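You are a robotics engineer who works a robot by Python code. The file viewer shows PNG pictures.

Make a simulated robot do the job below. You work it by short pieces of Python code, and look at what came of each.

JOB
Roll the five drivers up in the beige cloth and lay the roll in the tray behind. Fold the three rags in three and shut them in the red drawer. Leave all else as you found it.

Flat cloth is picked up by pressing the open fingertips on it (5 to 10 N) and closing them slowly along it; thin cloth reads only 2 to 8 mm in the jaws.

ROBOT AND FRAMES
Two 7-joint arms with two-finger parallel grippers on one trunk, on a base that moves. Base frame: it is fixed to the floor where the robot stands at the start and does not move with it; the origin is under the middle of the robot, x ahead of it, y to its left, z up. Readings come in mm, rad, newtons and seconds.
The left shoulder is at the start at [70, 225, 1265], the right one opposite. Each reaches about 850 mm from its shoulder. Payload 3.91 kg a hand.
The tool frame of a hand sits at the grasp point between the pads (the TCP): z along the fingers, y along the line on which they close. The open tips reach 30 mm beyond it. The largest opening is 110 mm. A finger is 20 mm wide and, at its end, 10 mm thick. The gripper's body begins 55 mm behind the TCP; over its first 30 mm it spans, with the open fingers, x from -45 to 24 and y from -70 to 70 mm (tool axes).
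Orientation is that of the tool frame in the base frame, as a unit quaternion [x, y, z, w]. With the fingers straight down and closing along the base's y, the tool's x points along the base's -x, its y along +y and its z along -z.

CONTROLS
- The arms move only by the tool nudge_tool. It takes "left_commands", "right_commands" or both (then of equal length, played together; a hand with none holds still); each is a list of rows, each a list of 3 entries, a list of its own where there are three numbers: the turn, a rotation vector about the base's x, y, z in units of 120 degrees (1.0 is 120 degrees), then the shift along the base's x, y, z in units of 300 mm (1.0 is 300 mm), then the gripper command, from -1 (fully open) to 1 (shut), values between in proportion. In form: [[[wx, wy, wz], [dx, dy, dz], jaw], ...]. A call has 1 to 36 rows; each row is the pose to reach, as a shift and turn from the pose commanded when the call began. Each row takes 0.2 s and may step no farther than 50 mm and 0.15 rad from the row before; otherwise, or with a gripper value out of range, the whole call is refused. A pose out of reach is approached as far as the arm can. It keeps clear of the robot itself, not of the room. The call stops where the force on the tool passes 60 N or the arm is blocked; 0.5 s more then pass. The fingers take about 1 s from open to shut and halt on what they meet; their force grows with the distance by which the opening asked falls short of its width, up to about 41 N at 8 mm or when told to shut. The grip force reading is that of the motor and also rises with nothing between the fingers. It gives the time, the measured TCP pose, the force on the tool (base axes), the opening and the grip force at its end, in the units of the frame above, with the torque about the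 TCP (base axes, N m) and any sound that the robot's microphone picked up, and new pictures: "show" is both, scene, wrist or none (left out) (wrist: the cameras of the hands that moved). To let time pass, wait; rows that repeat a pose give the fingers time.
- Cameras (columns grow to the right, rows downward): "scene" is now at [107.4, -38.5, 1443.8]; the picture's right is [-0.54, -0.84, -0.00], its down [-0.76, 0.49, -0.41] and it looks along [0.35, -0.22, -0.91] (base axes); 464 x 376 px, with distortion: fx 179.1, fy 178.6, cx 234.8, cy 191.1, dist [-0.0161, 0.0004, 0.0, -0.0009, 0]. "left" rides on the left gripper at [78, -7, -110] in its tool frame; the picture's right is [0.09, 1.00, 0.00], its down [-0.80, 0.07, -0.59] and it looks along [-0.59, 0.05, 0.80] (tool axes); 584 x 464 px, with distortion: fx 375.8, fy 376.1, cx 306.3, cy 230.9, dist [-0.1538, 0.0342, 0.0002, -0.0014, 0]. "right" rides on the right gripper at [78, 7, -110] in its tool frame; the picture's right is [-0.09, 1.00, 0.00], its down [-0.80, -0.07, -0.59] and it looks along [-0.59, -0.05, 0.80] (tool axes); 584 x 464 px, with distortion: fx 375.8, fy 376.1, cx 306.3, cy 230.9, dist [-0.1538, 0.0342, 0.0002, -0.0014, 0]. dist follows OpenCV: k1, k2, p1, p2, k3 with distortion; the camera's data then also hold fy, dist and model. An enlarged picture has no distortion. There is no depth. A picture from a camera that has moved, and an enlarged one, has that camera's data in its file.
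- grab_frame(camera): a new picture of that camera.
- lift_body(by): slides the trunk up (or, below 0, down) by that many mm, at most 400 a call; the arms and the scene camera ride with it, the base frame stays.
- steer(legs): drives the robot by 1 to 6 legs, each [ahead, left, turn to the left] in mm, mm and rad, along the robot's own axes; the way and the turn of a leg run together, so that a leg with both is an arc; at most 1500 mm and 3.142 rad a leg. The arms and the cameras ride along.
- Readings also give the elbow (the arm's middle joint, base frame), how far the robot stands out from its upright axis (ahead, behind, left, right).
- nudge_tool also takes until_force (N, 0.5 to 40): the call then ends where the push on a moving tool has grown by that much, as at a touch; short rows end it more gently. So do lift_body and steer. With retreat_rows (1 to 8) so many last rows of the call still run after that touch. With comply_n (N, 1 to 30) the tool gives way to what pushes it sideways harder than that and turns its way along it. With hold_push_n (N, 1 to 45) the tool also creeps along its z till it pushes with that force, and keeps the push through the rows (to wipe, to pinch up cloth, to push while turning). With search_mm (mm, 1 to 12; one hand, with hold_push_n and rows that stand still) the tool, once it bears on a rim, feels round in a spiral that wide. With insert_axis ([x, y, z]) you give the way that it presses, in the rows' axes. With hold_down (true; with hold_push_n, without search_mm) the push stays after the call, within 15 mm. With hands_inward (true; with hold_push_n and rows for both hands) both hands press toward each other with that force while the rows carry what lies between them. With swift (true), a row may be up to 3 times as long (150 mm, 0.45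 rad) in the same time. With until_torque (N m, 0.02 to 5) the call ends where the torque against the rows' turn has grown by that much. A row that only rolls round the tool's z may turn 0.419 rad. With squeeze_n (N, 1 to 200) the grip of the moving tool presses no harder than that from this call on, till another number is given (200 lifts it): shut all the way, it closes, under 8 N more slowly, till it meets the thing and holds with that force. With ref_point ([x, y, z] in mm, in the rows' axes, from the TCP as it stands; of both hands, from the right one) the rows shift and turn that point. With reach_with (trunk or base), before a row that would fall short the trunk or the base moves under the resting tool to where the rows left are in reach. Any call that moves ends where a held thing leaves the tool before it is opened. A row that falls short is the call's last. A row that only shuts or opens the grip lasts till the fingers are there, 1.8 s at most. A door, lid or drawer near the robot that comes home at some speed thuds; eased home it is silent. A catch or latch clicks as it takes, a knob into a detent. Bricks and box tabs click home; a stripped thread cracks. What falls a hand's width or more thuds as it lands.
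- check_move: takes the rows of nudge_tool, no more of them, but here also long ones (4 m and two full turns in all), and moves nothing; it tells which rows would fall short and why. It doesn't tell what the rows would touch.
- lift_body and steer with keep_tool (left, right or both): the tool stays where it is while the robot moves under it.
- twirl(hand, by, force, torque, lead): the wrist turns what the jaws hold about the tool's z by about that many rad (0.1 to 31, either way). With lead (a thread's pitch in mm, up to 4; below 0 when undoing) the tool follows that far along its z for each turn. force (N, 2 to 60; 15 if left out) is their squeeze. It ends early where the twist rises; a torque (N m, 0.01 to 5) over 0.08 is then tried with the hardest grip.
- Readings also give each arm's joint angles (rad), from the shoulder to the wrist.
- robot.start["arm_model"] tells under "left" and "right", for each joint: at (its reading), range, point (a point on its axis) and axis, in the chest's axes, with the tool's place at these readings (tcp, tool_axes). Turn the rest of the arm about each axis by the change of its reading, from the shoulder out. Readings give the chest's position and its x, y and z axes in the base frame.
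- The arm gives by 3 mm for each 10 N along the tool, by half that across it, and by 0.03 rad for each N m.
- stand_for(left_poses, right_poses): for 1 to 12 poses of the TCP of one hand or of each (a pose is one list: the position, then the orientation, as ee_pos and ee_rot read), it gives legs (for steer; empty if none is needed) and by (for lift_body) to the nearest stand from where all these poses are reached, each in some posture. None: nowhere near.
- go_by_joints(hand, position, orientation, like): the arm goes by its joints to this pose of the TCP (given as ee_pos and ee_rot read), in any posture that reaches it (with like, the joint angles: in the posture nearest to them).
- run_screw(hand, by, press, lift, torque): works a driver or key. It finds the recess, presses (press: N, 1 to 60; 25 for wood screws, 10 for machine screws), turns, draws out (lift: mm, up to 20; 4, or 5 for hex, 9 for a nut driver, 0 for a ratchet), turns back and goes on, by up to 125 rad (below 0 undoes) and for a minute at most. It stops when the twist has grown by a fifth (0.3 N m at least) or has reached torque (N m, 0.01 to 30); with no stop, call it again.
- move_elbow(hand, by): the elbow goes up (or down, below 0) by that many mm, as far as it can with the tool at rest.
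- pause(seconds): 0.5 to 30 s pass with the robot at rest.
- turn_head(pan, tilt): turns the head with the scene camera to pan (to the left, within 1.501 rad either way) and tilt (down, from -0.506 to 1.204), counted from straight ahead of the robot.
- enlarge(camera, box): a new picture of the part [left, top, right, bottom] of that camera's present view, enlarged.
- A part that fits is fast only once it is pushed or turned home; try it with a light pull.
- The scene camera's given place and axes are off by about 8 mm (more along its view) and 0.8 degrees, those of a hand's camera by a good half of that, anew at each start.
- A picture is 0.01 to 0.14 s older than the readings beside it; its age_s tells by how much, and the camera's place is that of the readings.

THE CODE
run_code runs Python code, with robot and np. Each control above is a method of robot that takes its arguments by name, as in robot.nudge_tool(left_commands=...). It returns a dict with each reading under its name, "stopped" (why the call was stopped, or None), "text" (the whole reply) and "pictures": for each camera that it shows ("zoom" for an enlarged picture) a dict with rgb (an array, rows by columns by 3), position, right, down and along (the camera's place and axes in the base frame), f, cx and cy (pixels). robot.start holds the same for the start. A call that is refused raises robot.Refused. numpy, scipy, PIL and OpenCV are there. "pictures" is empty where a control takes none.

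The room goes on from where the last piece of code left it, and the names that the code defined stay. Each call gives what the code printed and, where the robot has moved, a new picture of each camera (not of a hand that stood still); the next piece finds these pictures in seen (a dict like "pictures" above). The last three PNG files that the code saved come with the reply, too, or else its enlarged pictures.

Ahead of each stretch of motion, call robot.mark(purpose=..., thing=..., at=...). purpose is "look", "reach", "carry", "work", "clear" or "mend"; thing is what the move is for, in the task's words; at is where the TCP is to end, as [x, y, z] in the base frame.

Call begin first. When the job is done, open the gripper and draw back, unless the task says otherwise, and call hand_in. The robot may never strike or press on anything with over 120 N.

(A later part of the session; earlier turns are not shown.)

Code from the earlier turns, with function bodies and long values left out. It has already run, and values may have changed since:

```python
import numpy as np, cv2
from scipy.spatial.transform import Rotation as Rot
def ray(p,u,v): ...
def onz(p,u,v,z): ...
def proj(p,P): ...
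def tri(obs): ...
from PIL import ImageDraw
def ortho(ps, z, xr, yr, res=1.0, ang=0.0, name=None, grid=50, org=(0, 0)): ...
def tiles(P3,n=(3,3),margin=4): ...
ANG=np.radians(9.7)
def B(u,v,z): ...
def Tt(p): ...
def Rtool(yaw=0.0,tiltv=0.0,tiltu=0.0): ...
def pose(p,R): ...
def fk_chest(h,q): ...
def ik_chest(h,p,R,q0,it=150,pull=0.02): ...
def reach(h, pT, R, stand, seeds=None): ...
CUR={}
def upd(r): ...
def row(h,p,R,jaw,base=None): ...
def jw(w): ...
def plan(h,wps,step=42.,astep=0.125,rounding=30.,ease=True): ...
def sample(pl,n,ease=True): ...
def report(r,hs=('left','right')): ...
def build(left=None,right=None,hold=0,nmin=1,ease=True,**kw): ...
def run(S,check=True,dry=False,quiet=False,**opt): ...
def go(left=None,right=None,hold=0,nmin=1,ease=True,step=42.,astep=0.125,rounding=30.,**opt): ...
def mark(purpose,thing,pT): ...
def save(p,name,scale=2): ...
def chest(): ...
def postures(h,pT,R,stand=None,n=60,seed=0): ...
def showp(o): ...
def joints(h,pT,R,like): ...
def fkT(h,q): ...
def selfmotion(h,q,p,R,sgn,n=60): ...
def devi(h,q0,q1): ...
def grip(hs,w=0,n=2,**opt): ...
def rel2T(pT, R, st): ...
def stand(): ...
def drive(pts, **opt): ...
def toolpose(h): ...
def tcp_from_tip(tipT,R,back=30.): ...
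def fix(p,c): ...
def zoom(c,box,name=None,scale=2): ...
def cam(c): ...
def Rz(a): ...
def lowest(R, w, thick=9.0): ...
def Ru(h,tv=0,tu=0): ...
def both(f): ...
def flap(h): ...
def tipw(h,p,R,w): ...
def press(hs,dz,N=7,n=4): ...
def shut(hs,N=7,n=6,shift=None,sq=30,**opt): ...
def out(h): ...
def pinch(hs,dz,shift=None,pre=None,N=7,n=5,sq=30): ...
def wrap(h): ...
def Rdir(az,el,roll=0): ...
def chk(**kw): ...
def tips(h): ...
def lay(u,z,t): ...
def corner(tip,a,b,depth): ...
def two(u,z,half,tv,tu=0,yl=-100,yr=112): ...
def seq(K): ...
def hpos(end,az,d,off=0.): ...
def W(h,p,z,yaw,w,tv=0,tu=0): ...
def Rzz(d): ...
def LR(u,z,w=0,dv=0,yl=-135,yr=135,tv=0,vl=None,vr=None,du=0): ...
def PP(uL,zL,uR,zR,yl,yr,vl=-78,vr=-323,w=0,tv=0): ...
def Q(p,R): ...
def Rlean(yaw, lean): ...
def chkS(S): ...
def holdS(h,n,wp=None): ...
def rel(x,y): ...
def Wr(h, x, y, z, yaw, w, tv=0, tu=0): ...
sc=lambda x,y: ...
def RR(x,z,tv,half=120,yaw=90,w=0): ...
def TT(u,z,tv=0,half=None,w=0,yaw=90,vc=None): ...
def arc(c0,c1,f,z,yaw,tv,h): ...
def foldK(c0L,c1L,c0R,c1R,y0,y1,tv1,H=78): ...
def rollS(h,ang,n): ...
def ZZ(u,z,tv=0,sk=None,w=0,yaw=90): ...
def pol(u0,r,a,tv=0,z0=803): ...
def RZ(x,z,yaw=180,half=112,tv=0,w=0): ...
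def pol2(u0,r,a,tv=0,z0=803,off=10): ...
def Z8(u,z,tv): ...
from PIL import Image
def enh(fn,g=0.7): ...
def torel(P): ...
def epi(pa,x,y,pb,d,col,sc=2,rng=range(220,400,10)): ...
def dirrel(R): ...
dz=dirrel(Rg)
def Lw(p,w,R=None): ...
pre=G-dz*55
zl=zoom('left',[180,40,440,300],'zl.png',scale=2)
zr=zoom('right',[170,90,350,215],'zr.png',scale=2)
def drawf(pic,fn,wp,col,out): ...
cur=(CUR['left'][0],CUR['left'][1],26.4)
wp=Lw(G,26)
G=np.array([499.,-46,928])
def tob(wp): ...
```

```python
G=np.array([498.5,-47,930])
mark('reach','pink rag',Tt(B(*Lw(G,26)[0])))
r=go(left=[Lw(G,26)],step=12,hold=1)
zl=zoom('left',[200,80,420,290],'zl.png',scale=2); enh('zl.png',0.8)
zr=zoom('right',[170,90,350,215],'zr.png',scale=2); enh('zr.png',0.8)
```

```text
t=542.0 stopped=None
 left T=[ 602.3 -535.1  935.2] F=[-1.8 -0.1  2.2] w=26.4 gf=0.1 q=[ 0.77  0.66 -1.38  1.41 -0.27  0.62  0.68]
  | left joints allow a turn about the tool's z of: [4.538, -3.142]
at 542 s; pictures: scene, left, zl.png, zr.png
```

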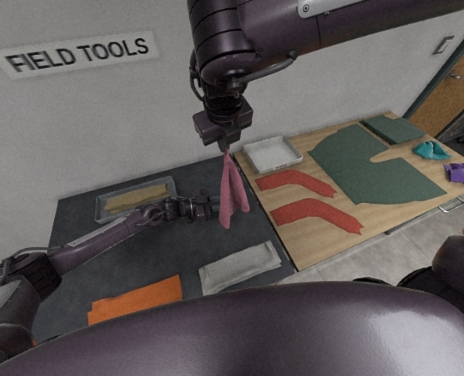

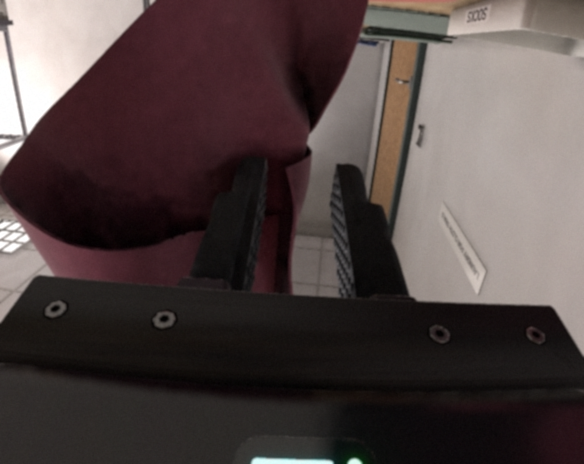

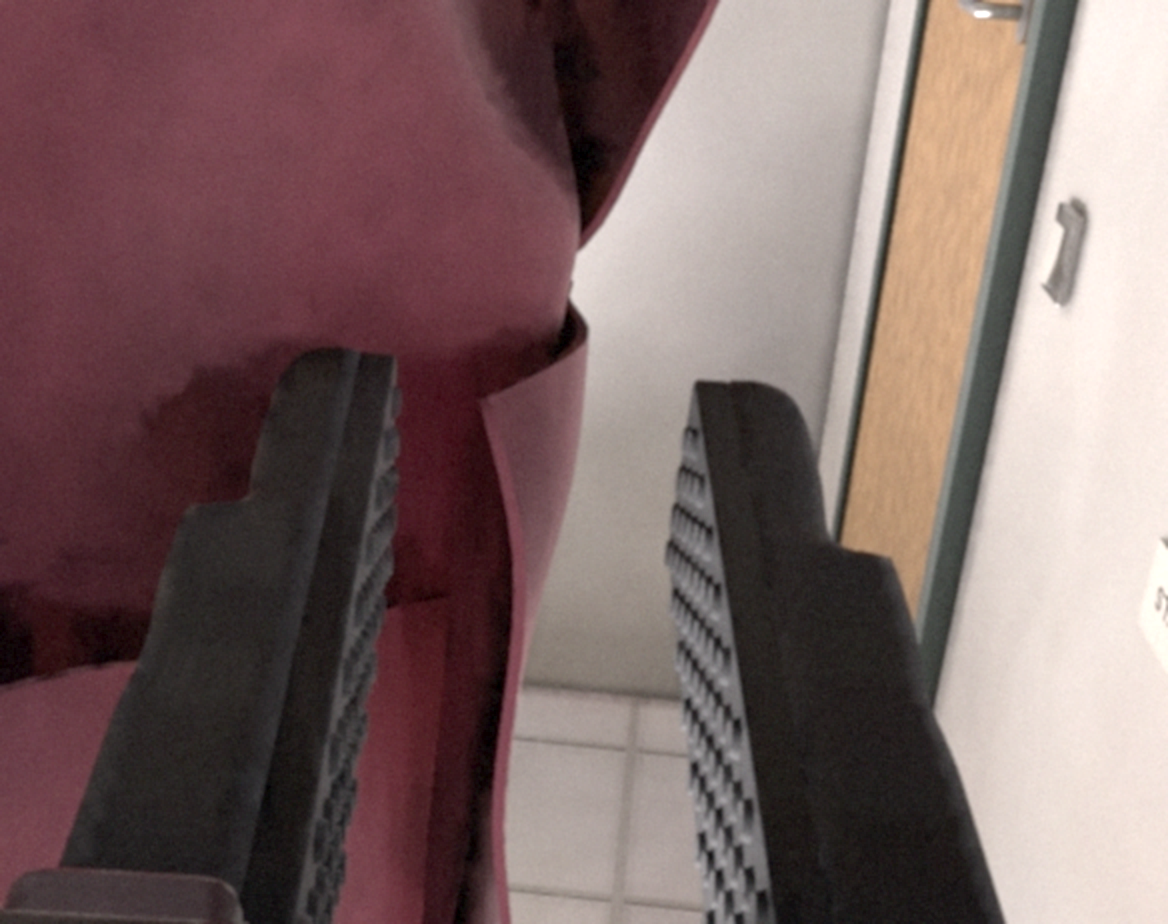

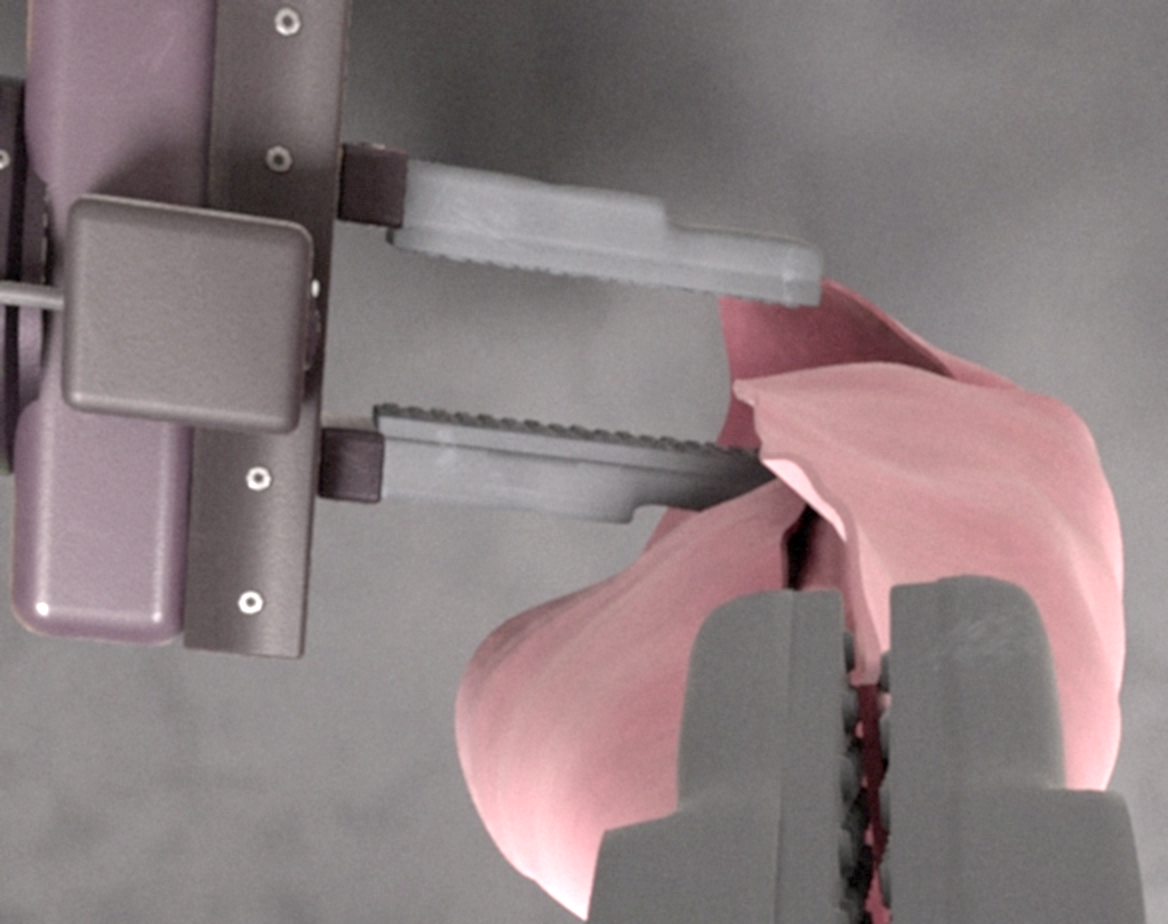

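```python
G2=G+dz*6+np.array([-1,0,0])
mark('work','pink rag',Lw(G2,26)[0])
S=build(left=[Lw(G2,24)],nmin=2,step=6)
p,R,w=S['left'][-1]; S['left']+=[(p,R,12),(p,R,0),(p,R,0)]
r=run(S,check=False,squeeze_n=30)
zl=zoom('left',[200,80,420,290],'zl.png',scale=2); enh('zl.png',0.8)
zr=zoom('right',[170,90,350,215],'zr.png',scale=2); enh('zr.png',0.8)
```

```text
t=544.6 stopped=None
 left T=[ 600.7 -540.2  934.7] F=[-1.7  0.5  2.3] w=2.0 gf=25.2 q=[ 0.76  0.65 -1.38  1.4  -0.27  0.61  0.68]
  | left joints allow a turn about the tool's z of: [4.538, -3.142]
at 545 s; pictures: scene, left, zl.png, zr.png
```

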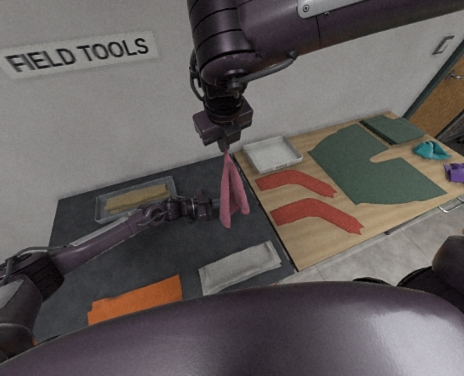

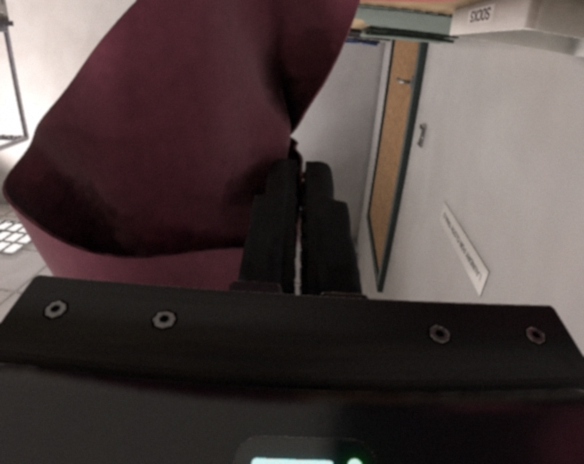

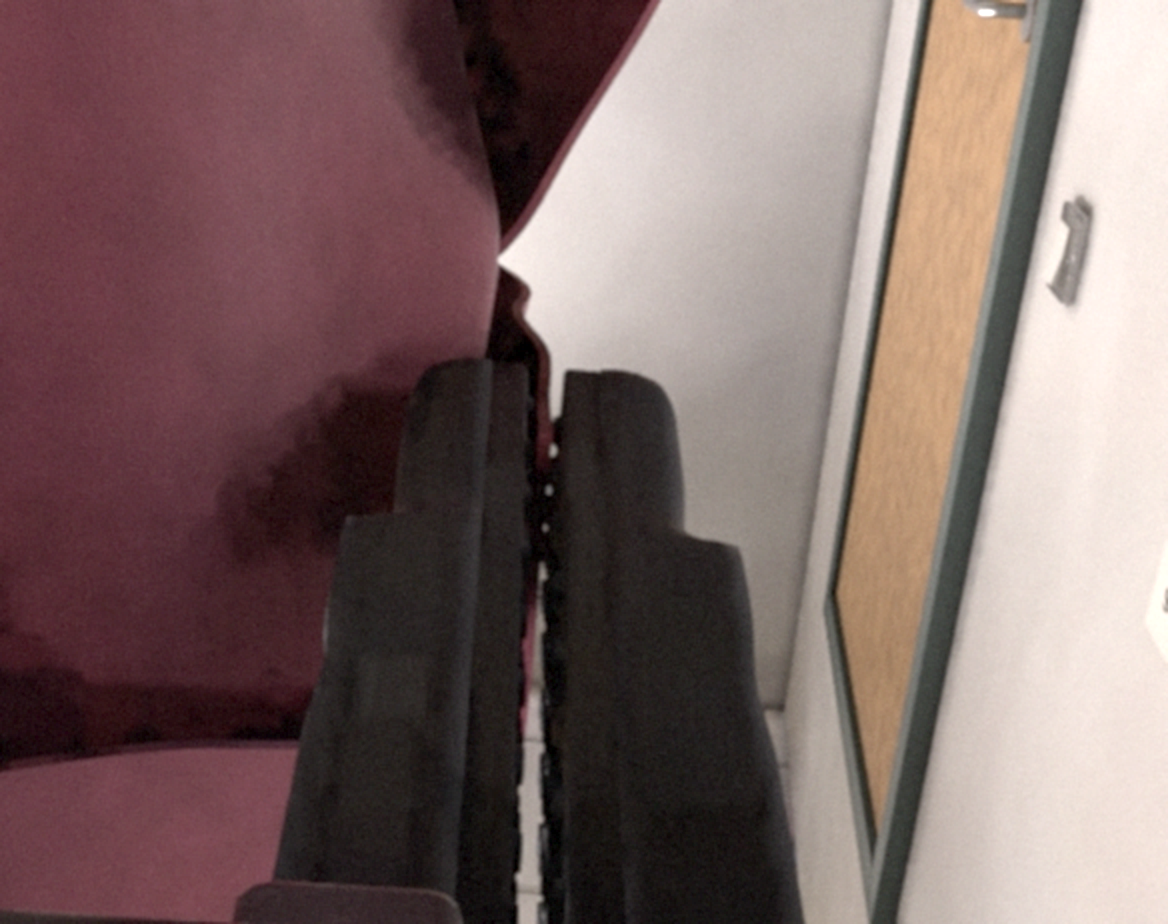

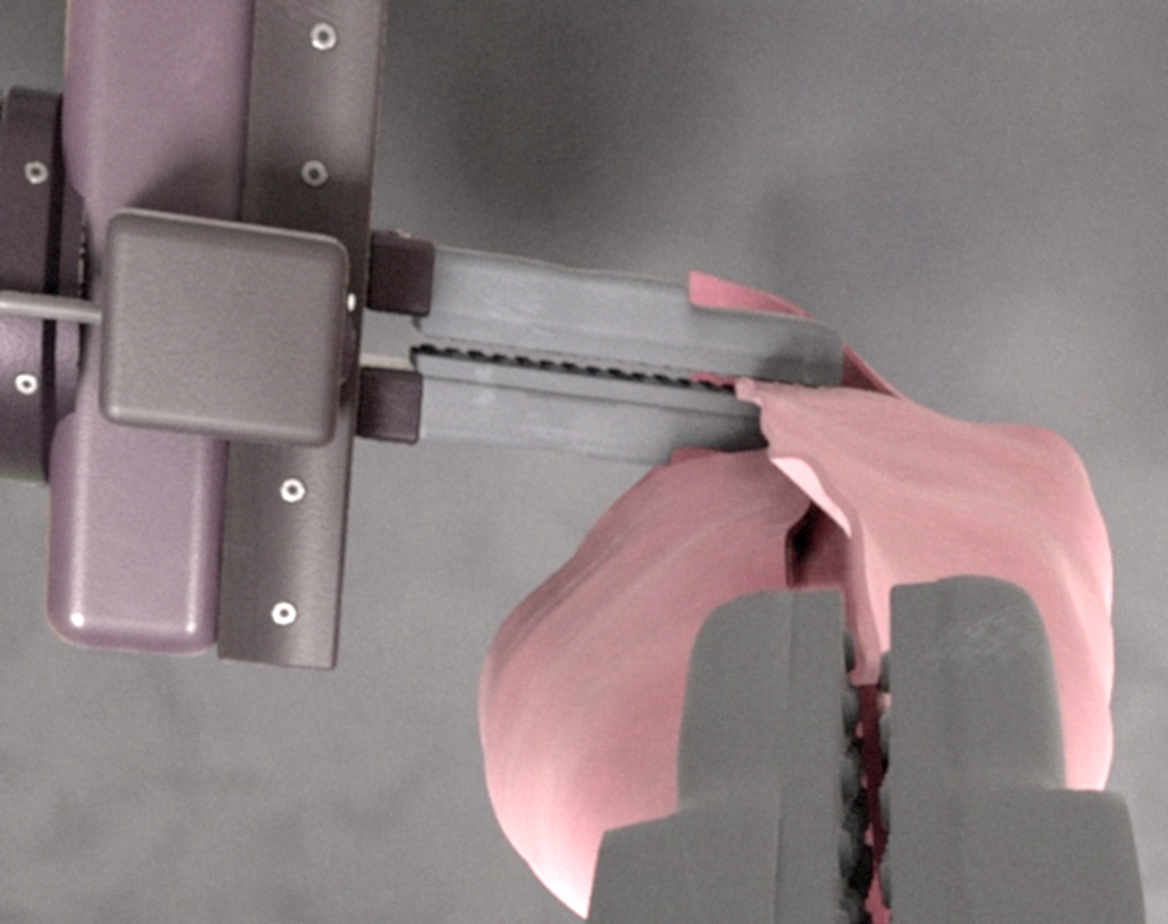

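```python
VC=-530; HALF=135
tl,tr=tips('left'),tips('right'); print(tl,tr,np.linalg.norm(tl-tr))
M0=(tl+tr)/2; M1=np.array([520.,VC,1135]); h0=stand()[2]
from scipy.spatial.transform import Slerp
def slerpR(Ra,Rb,t): return Slerp([0,1],Rot.from_matrix([Ra,Rb]))(t).as_matrix()
RL1=Rtool(-90,0,0); RR1=Rtool(-90,10,15)
Lw_,Rw_=[],[]
for t in (0.2,0.4,0.6,0.8,1.0):
    ph=np.radians(90*(1-t)); D=264 if t<1 else 270
    M=M0+(M1-M0)*t; e=np.array([0,np.cos(ph),-np.sin(ph)])*D/2
    Lw_.append(tipw('left',M+e,slerpR(CUR['left'][1],RL1,t),0)); Rw_.append(tipw('right',M-e,slerpR(CUR['right'][1],RR1,t),0))
print(chk(left=Lw_,right=Rw_,step=25,astep=0.09))
S=build(left=Lw_,right=Rw_,step=25,astep=0.09)
print([round(float(np.linalg.norm(a[0]+30*a[1][:,2]-b[0]-30*b[1][:,2]))) for a,b in zip(S['left'],S['right'])])
```

```text
[ 597.8 -569.3  929. ] [ 591.3 -554.8 1205.5] 276.981329908026
ok n=17
[272, 266, 263, 262, 261, 261, 261, 261, 261, 261, 261, 261, 262, 263, 264, 268, 270]
at 545 s; pictures: scene
```

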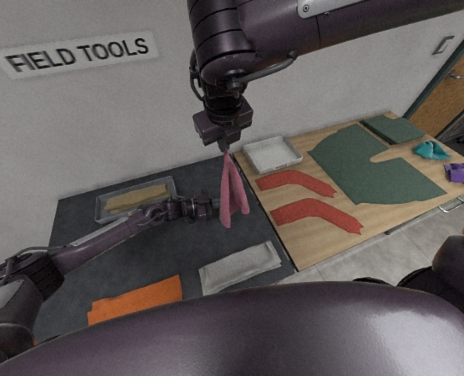

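```python
Lw_,Rw_=[],[]
for t in (0.2,0.4,0.6,0.8,1.0):
    ph=np.radians(90*(1-t)); D=266 if t<1 else 272
    M=M0+(M1-M0)*t+[0,0,28*np.sin(np.pi*t)]; e=np.array([0,np.cos(ph),-np.sin(ph)])*D/2
    Lw_.append(tipw('left',M+e,slerpR(CUR['left'][1],RL1,t),0)); Rw_.append(tipw('right',M-e,slerpR(CUR['right'][1],RR1,t),0))
print(chk(left=Lw_,right=Rw_,step=25,astep=0.09))
mark('work','pink rag',Lw_[-1][0])
r=go(left=Lw_,right=Rw_,step=25,astep=0.09,hold=3)
zs=zoom('scene',[120,110,330,280],'zs.png',scale=2)
```

```text
ok n=17
t=548.7 stopped=None
 left T=[ 519.9 -396.3 1165.9] F=[ 1.6 -6.8 -1.8] w=2.0 gf=24.3 q=[ 2.13  0.6  -1.75  2.11 -1.46  0.46  1.71]
 right T=[ 513.9 -674.4 1163.2] F=[-1.   5.  -0.2] w=2.0 gf=24.6 q=[ 2.4   0.97 -2.19  2.12 -1.08  0.46 -2.15]
  | left joints allow a turn about the tool's z of: [4.887, -1.222]
  | right joints allow a turn about the tool's z of: [5.236, -0.873]
at 549 s; pictures: scene, right, left, zs.png
```

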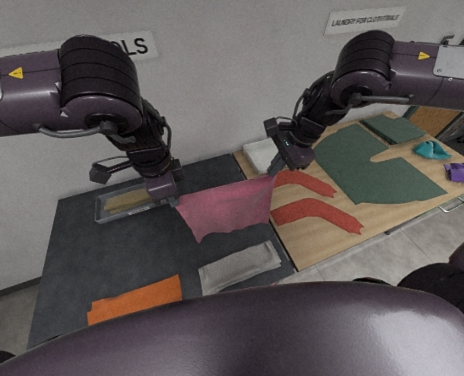

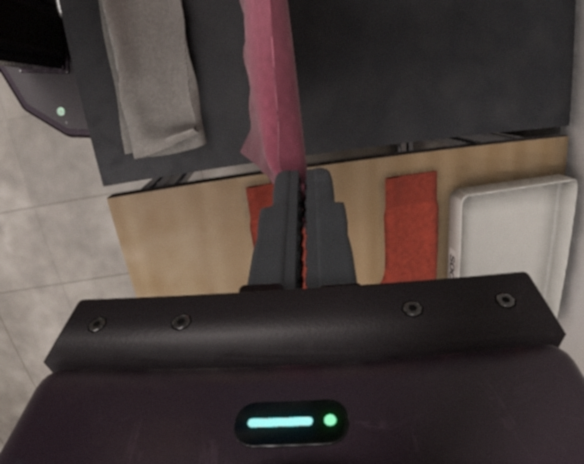

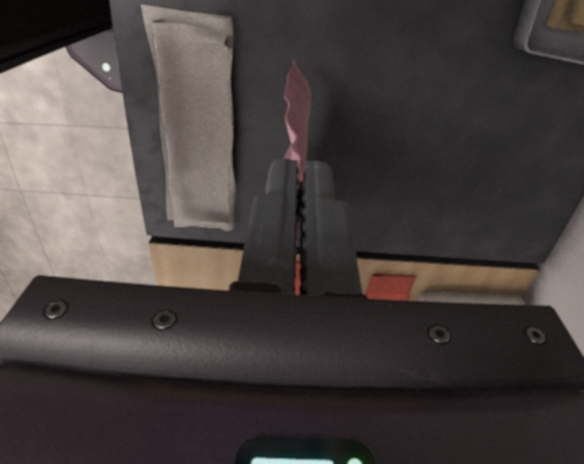

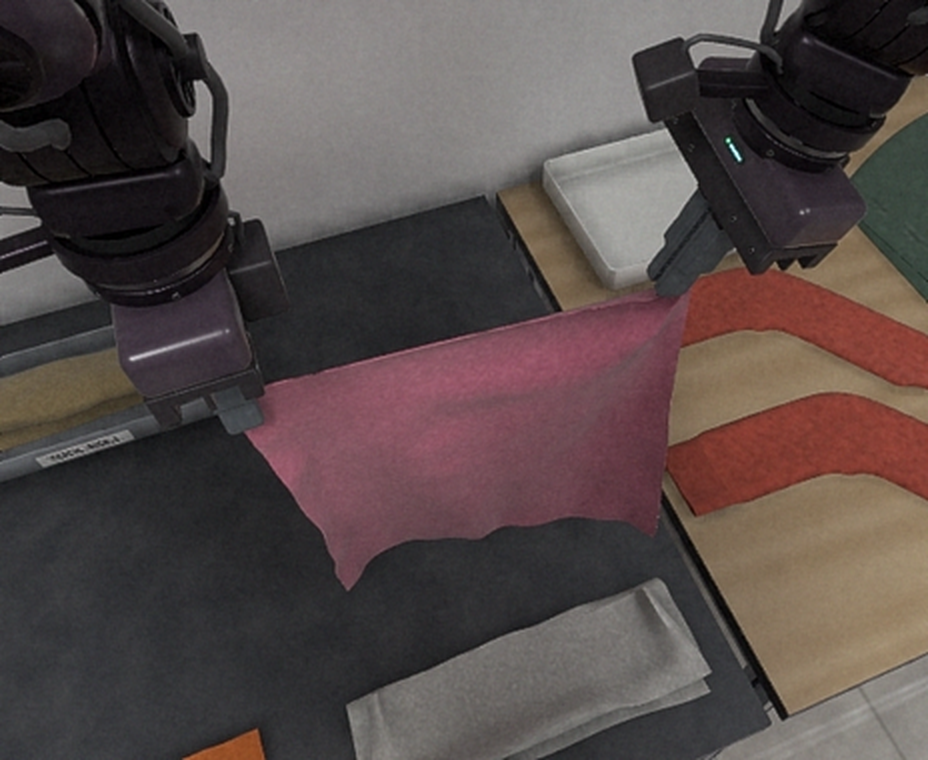

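```python
pl_,pr_=cam('left'),cam('right')
X,e=tri([(pl_,293.5,60),(zs,348/2,590/2)]); print('BL',Tt(X),e)
X,e=tri([(pr_,241,152),(zs,655/2,537/2)]); print('BR',Tt(X),e)
print(tips('left'),tips('right'))
zr=zoom('right',[180,60,400,240],'zr.png',scale=2); enh('zr.png',0.8)
zl=zoom('left',[200,30,400,220],'zl.png',scale=2); enh('zl.png',0.8)
```

```text
BL [ 510.5 -407.1  848.2] [np.float64(1.2), np.float64(1.2)]
BR [ 479.5 -692.1  789.6] [np.float64(0.7), np.float64(0.7)]
[ 520. -394. 1135.] [ 520. -666. 1135.]
at 552 s; pictures: zr.png, zl.png
```

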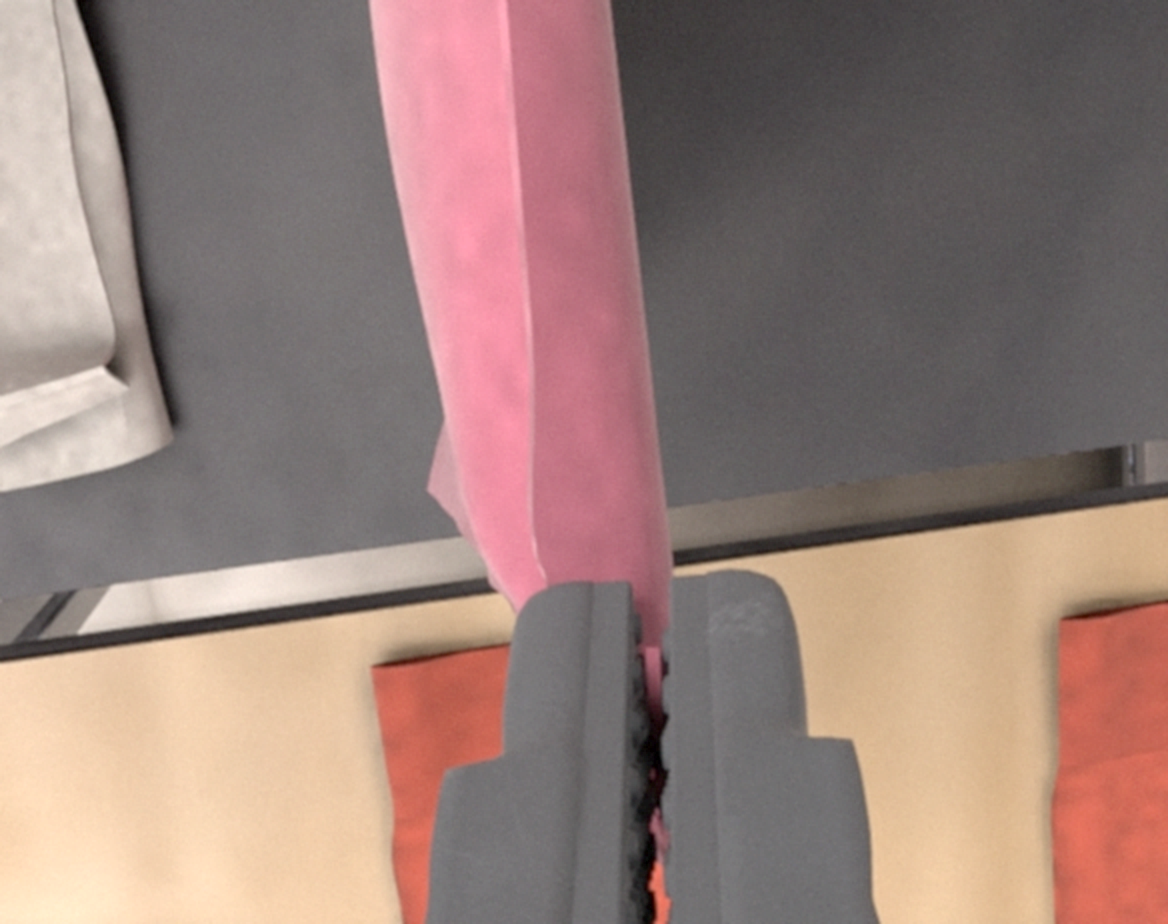

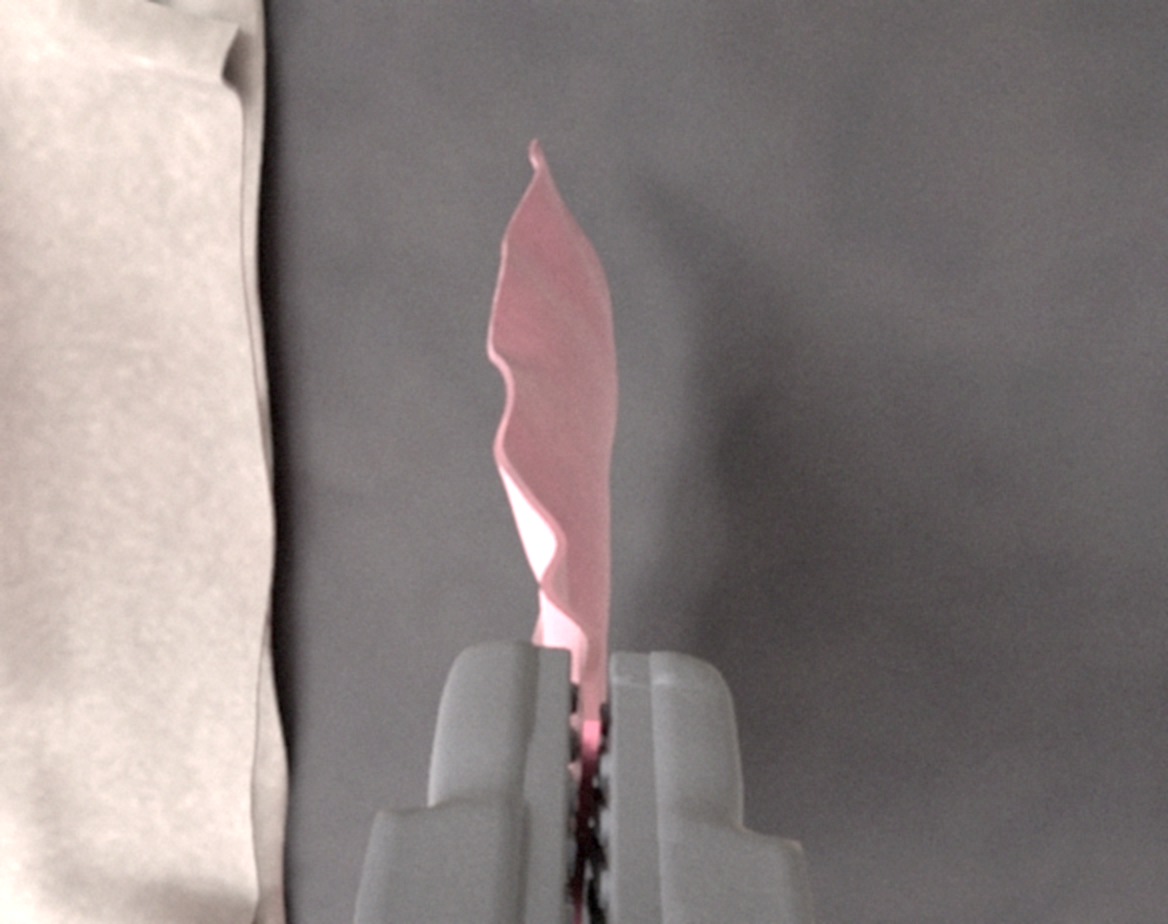

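```python
VC=-528; HALF=134; SK=0; TUR=38
def PK(u,z,tv=0,w=0,half=None,sk=None,tur=None):
    half=HALF if half is None else half; sk=SK if sk is None else sk; tur=TUR if tur is None else tur
    return dict(left=W('left',(u+sk,VC+half),z,-90,w,tv),right=W('right',(u-sk,VC-half),z,-90,w,tv,tur))
K1=[PK(478,1108,5,tur=34)]
K2=[PK(500,1078,8),PK(560,1030,12),PK(620,990,16),PK(662,966,20)]
print(chk(**seq(K1+K2),step=20))
f1=580
arc=[PK(f1+r*np.cos(np.radians(a)),803+r*np.sin(np.radians(a)),tv) for r,a,tv in[(185,90,10),(176,112,0),(167,132,-5),(160,148,-10)]]
print(chk(**seq(K1+K2+arc),step=30))
arc2=[PK(485+r*np.cos(np.radians(a)),806+r*np.sin(np.radians(a)),tv) for r,a,tv in[(90,100,0),(88,65,5),(84,35,10),(76,5,10)]]
print(chk(**seq(K1+K2+arc+arc2),step=40))
```

```text
ok n=16
ok n=20
ok n=21
at 552 s; pictures: scene
```

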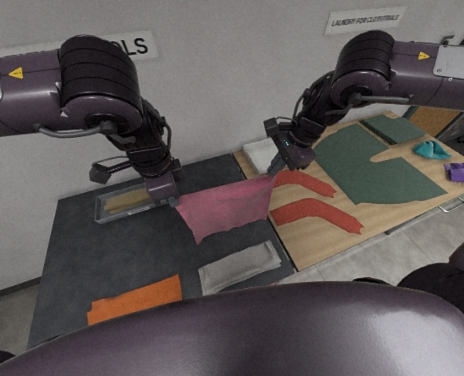

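```python
mark('work','pink rag',K2[-1]['left'][0])
r=go(**seq(K1+K2),step=14,astep=0.07,rounding=20,hold=2)
zs=zoom('scene',[130,130,330,290],'zs.png',scale=2)
ortho([zs],800,(400,760),(-730,-330),0.4,ang=ANG,name='o.png',grid=50);
```

```text
t=557.9 stopped=None
 left T=[ 651.6 -394.1  994. ] F=[ 0.4 -1.9  0.5] w=2.0 gf=24.3 q=[ 1.88  0.48 -2.17  1.85 -1.06 -0.2   1.54]
 right T=[ 652.4 -679.8  988. ] F=[-0.6  1.8 -2.4] w=2.0 gf=24.8 q=[ 1.67  0.84 -2.14  1.55 -0.41  0.42 -2.36]
  | left joints allow a turn about the tool's z of: [4.712, -1.571]
  | right joints allow a turn about the tool's z of: [5.934, -0.873]
at 558 s; pictures: scene, right, left, zs.png, o.png
```

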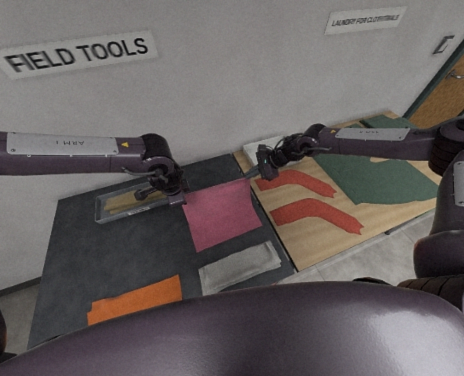

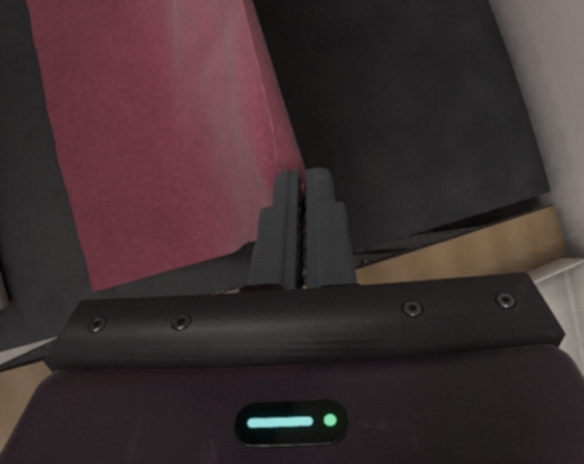

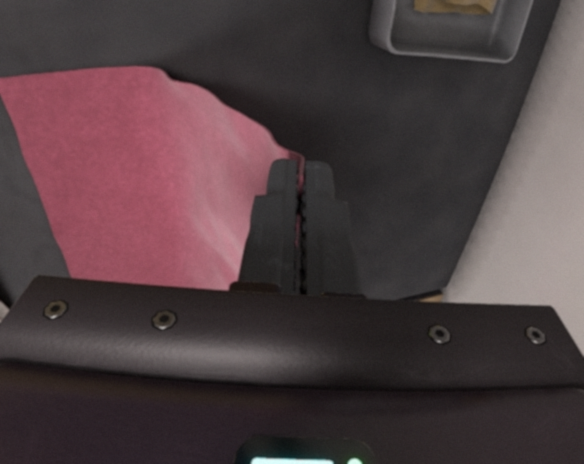

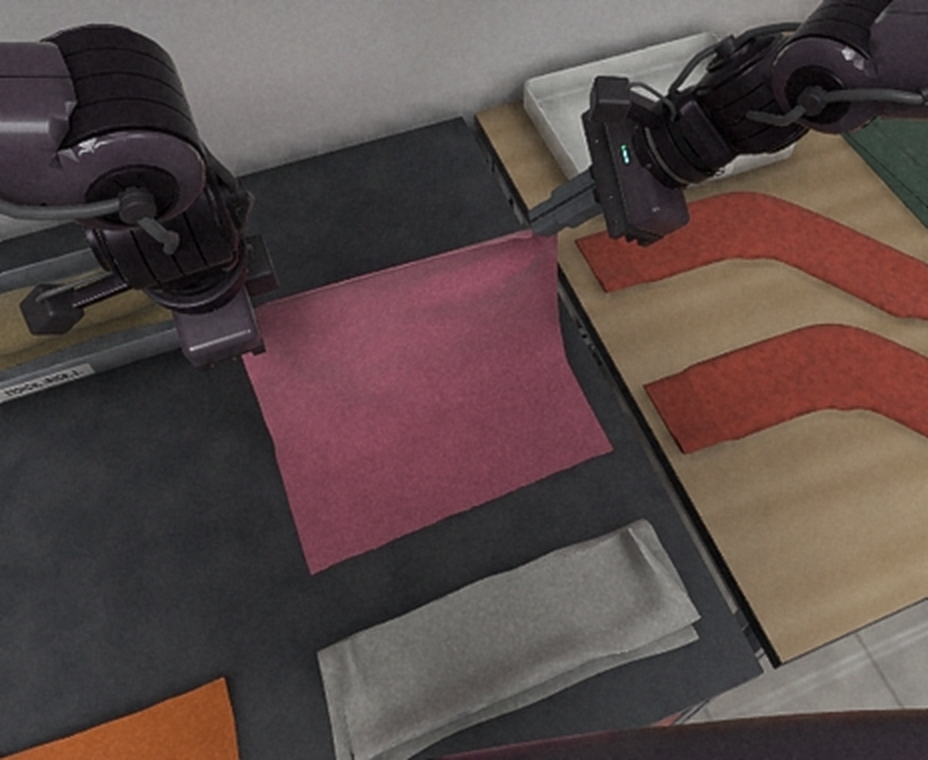

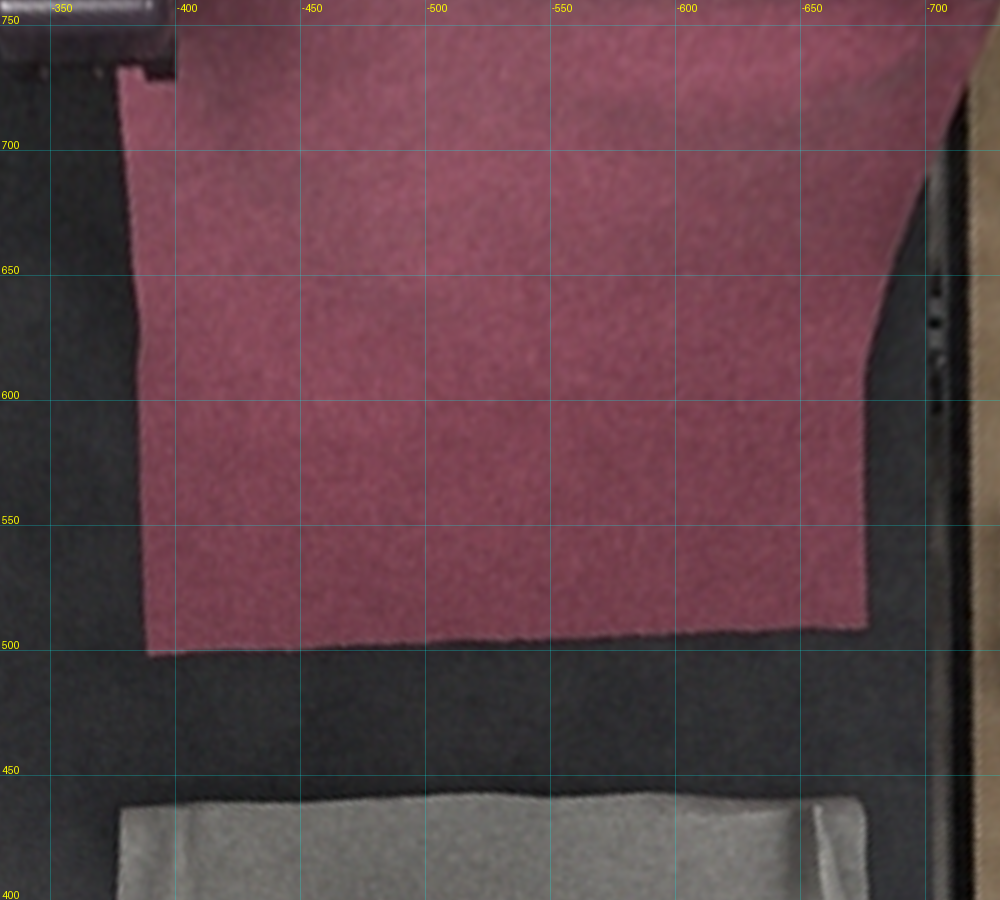

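```python
pr_=cam('right'); print('BR',Tt(onz(pr_,93,290,801)))
F1={'left':600.,'right':611.}; VV={'left':-397.,'right':-664.}
def PA(c,rl,rr,a,tv=0,w=0,z0=803,tur=TUR):
    ca,sa=np.cos(np.radians(a)),np.sin(np.radians(a))
    return dict(left=W('left',(c['left']+rl*ca,VV['left']),z0+rl*sa,-90,w,tv),right=W('right',(c['right']+rr*ca,VV['right']),z0+rr*sa,-90,w,tv,tur))
arc=[PA(F1,r+2,r-5,a,tv) for r,a,tv in[(185,90,10),(176,112,0),(167,132,-5),(160,148,-10)]]
print([ (np.round(k['left'][0]),np.round(k['right'][0])) for k in arc]); print(chk(**seq(arc),step=20))
mark('work','pink rag',arc[-1]['left'][0])
r=go(**seq(arc),step=20,astep=0.07,hold=1)
zs=zoom('scene',[130,130,330,290],'zs.png',scale=2)
```

```text
BR [ 514.1 -675.3  801. ]
[(array([ 595., -397., 1020.]), array([ 606., -682., 1006.])), (array([ 533., -397.,  998.]), array([ 547., -682.,  985.])), (array([ 490., -397.,  958.]), array([ 505., -682.,  947.])), (array([ 468., -397.,  918.]), array([ 485., -682.,  908.]))]
ok n=13
t=561.3 stopped=None
 left T=[ 467.7 -397.4  918.6] F=[ 1.6 -1.2  1.3] w=2.0 gf=24.7 q=[ 1.66  0.46 -2.13  1.99 -1.04  0.04  1.7 ]
 right T=[ 485.  -683.1  908.6] F=[-0.   0.4 -1.7] w=2.0 gf=24.7 q=[ 1.63  0.86 -2.29  1.63 -0.69  0.65 -2.59]
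  | left joints allow a turn about the tool's z of: [4.887, -1.396]
  | right joints allow a turn about the tool's z of: [5.934, -0.524]
at 561 s; pictures: scene, right, left, zs.png
```

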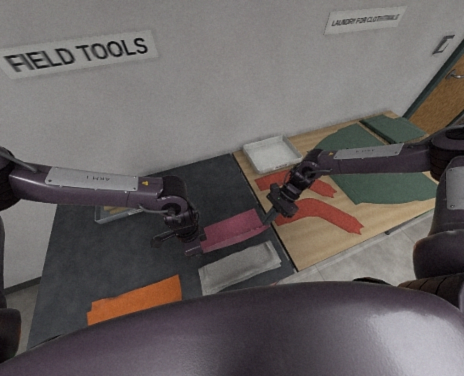

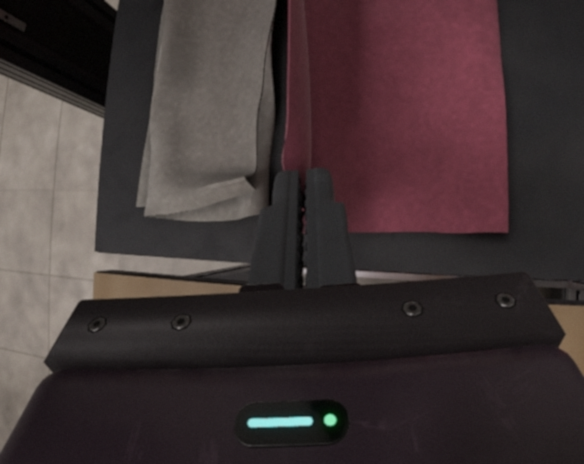

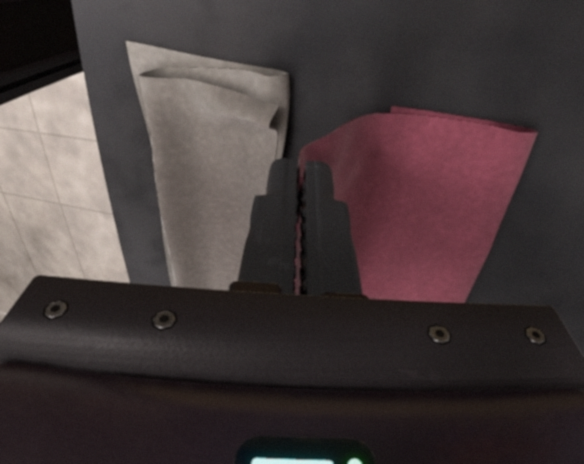

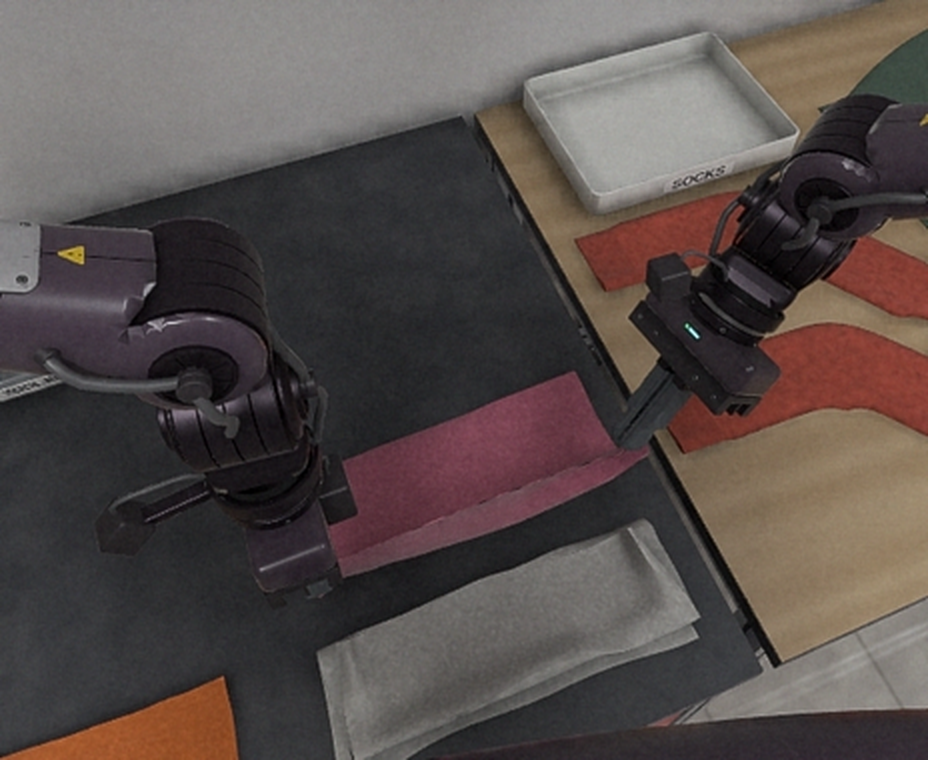

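```python
pl_,pr_=cam('left'),cam('right')
print('BL',Tt(onz(pl_,393,107,801)),'fold L',Tt(onz(pl_,537,132,806)),'fold R',Tt(onz(pr_,508,233,806)), 'fold R up',Tt(onz(pr_,497,0,806)))
print(tips('left'),tips('right'))
zl=zoom('left',[280,60,560,220],'zl.png',scale=2); enh('zl.png',0.8)
zr=zoom('right',[230,60,530,260],'zr.png',scale=2); enh('zr.png',0.8)
```

```text
BL [ 501.5 -385.5  801. ] fold L [ 588.4 -382.7  806. ] fold R [ 589.5 -677.1  806. ] fold R up [ 586.1 -526.8  806. ]
[ 462.6 -397.   888.8] [ 479.6 -664.   885.1]
at 561 s; pictures: zl.png, zr.png
```

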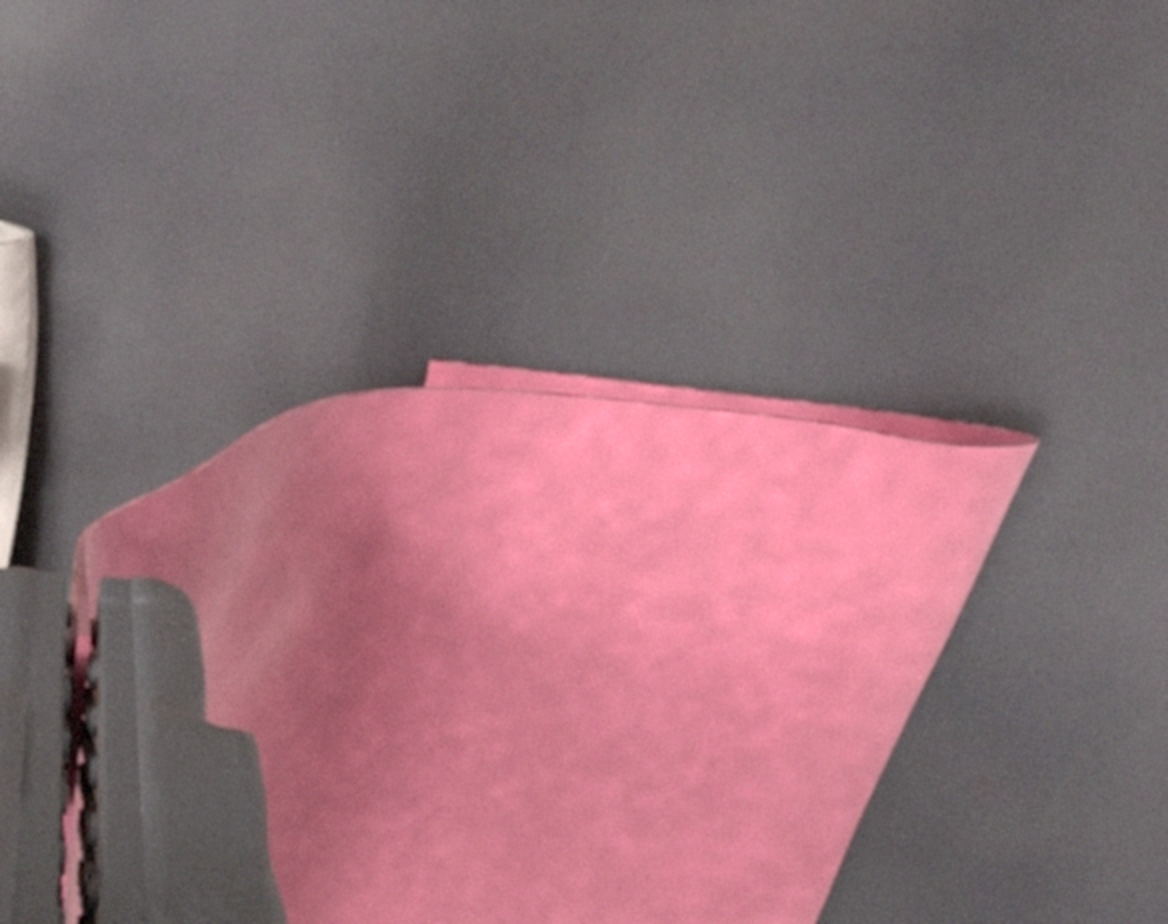

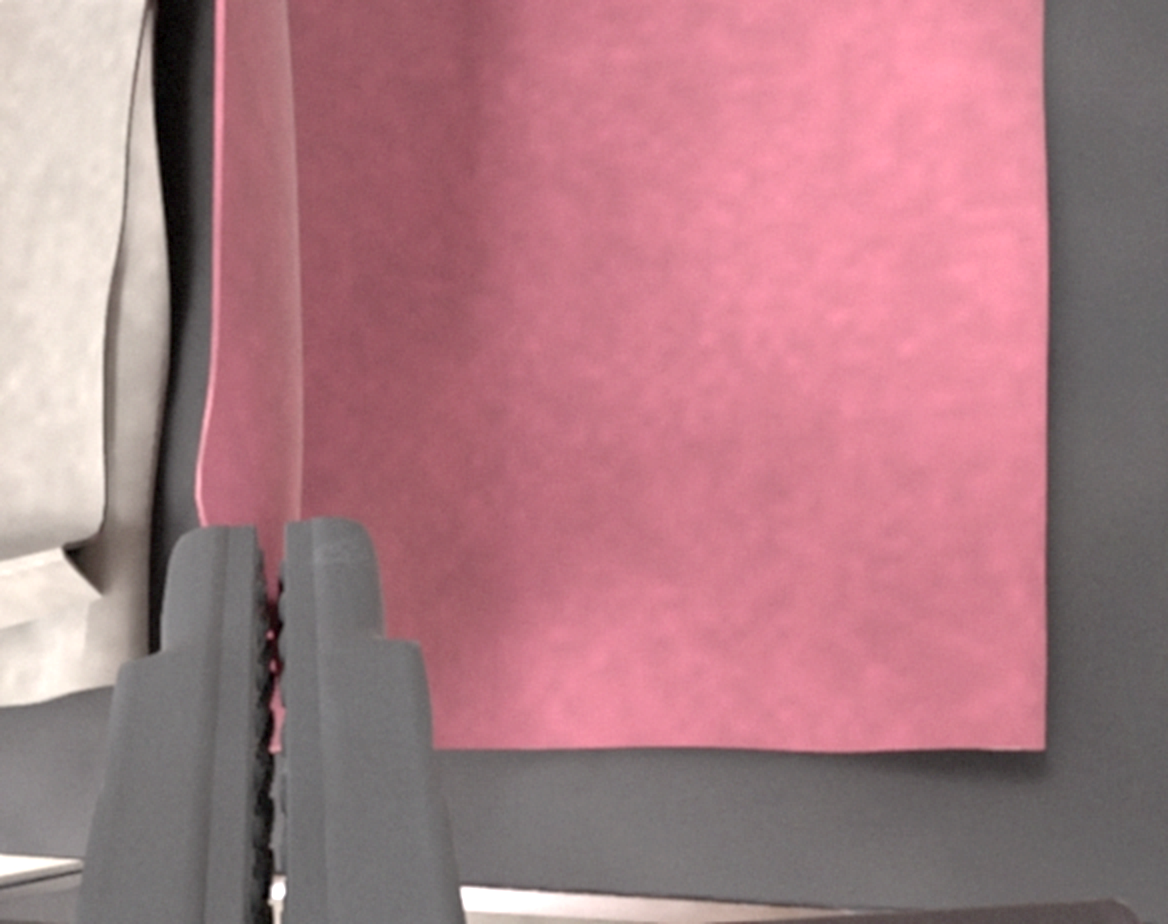

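```python
def PQ(l,r_,tv=0,w=0,tur=TUR):
    return dict(left=W('left',(l[0],VV['left']),l[1],-90,w,tv),right=W('right',(r_[0],VV['right']),r_[1],-90,w,tv,tur))
Ka=[PQ((520,950),(533,942),0),PQ((590,984),(602,972),8),PQ((652,964),(668,951),16)]
Kb=[PQ((606,980),(622,966),10),PQ((538,945),(552,931),0),PQ((476,886),(491,877),-8)]
print(chk(**seq(Ka+Kb),step=22))
mark('work','pink rag',Kb[-1]['left'][0])
r=go(**seq(Ka),step=24,astep=0.07,quiet=True)
r=go(**seq(Kb),step=20,astep=0.07,hold=1)
pl_,pr_=cam('left'),cam('right')
zs=zoom('scene',[130,130,330,290],'zs.png',scale=2)
```

```text
ok n=20
t=567.6 stopped=None
 left T=[ 480.7 -397.1  915.3] F=[ 1.9 -2.   1.3] w=2.0 gf=24.7 q=[ 1.66  0.46 -2.14  1.97 -1.04  0.01  1.68]
 right T=[ 495.  -682.9  900.7] F=[ 0.5  0.3 -1.8] w=2.0 gf=24.9 q=[ 1.61  0.85 -2.28  1.61 -0.64  0.64 -2.58]
  | left joints allow a turn about the tool's z of: [4.887, -1.396]
  | right joints allow a turn about the tool's z of: [5.934, -0.524]
at 568 s; pictures: scene, right, left, zs.png
```

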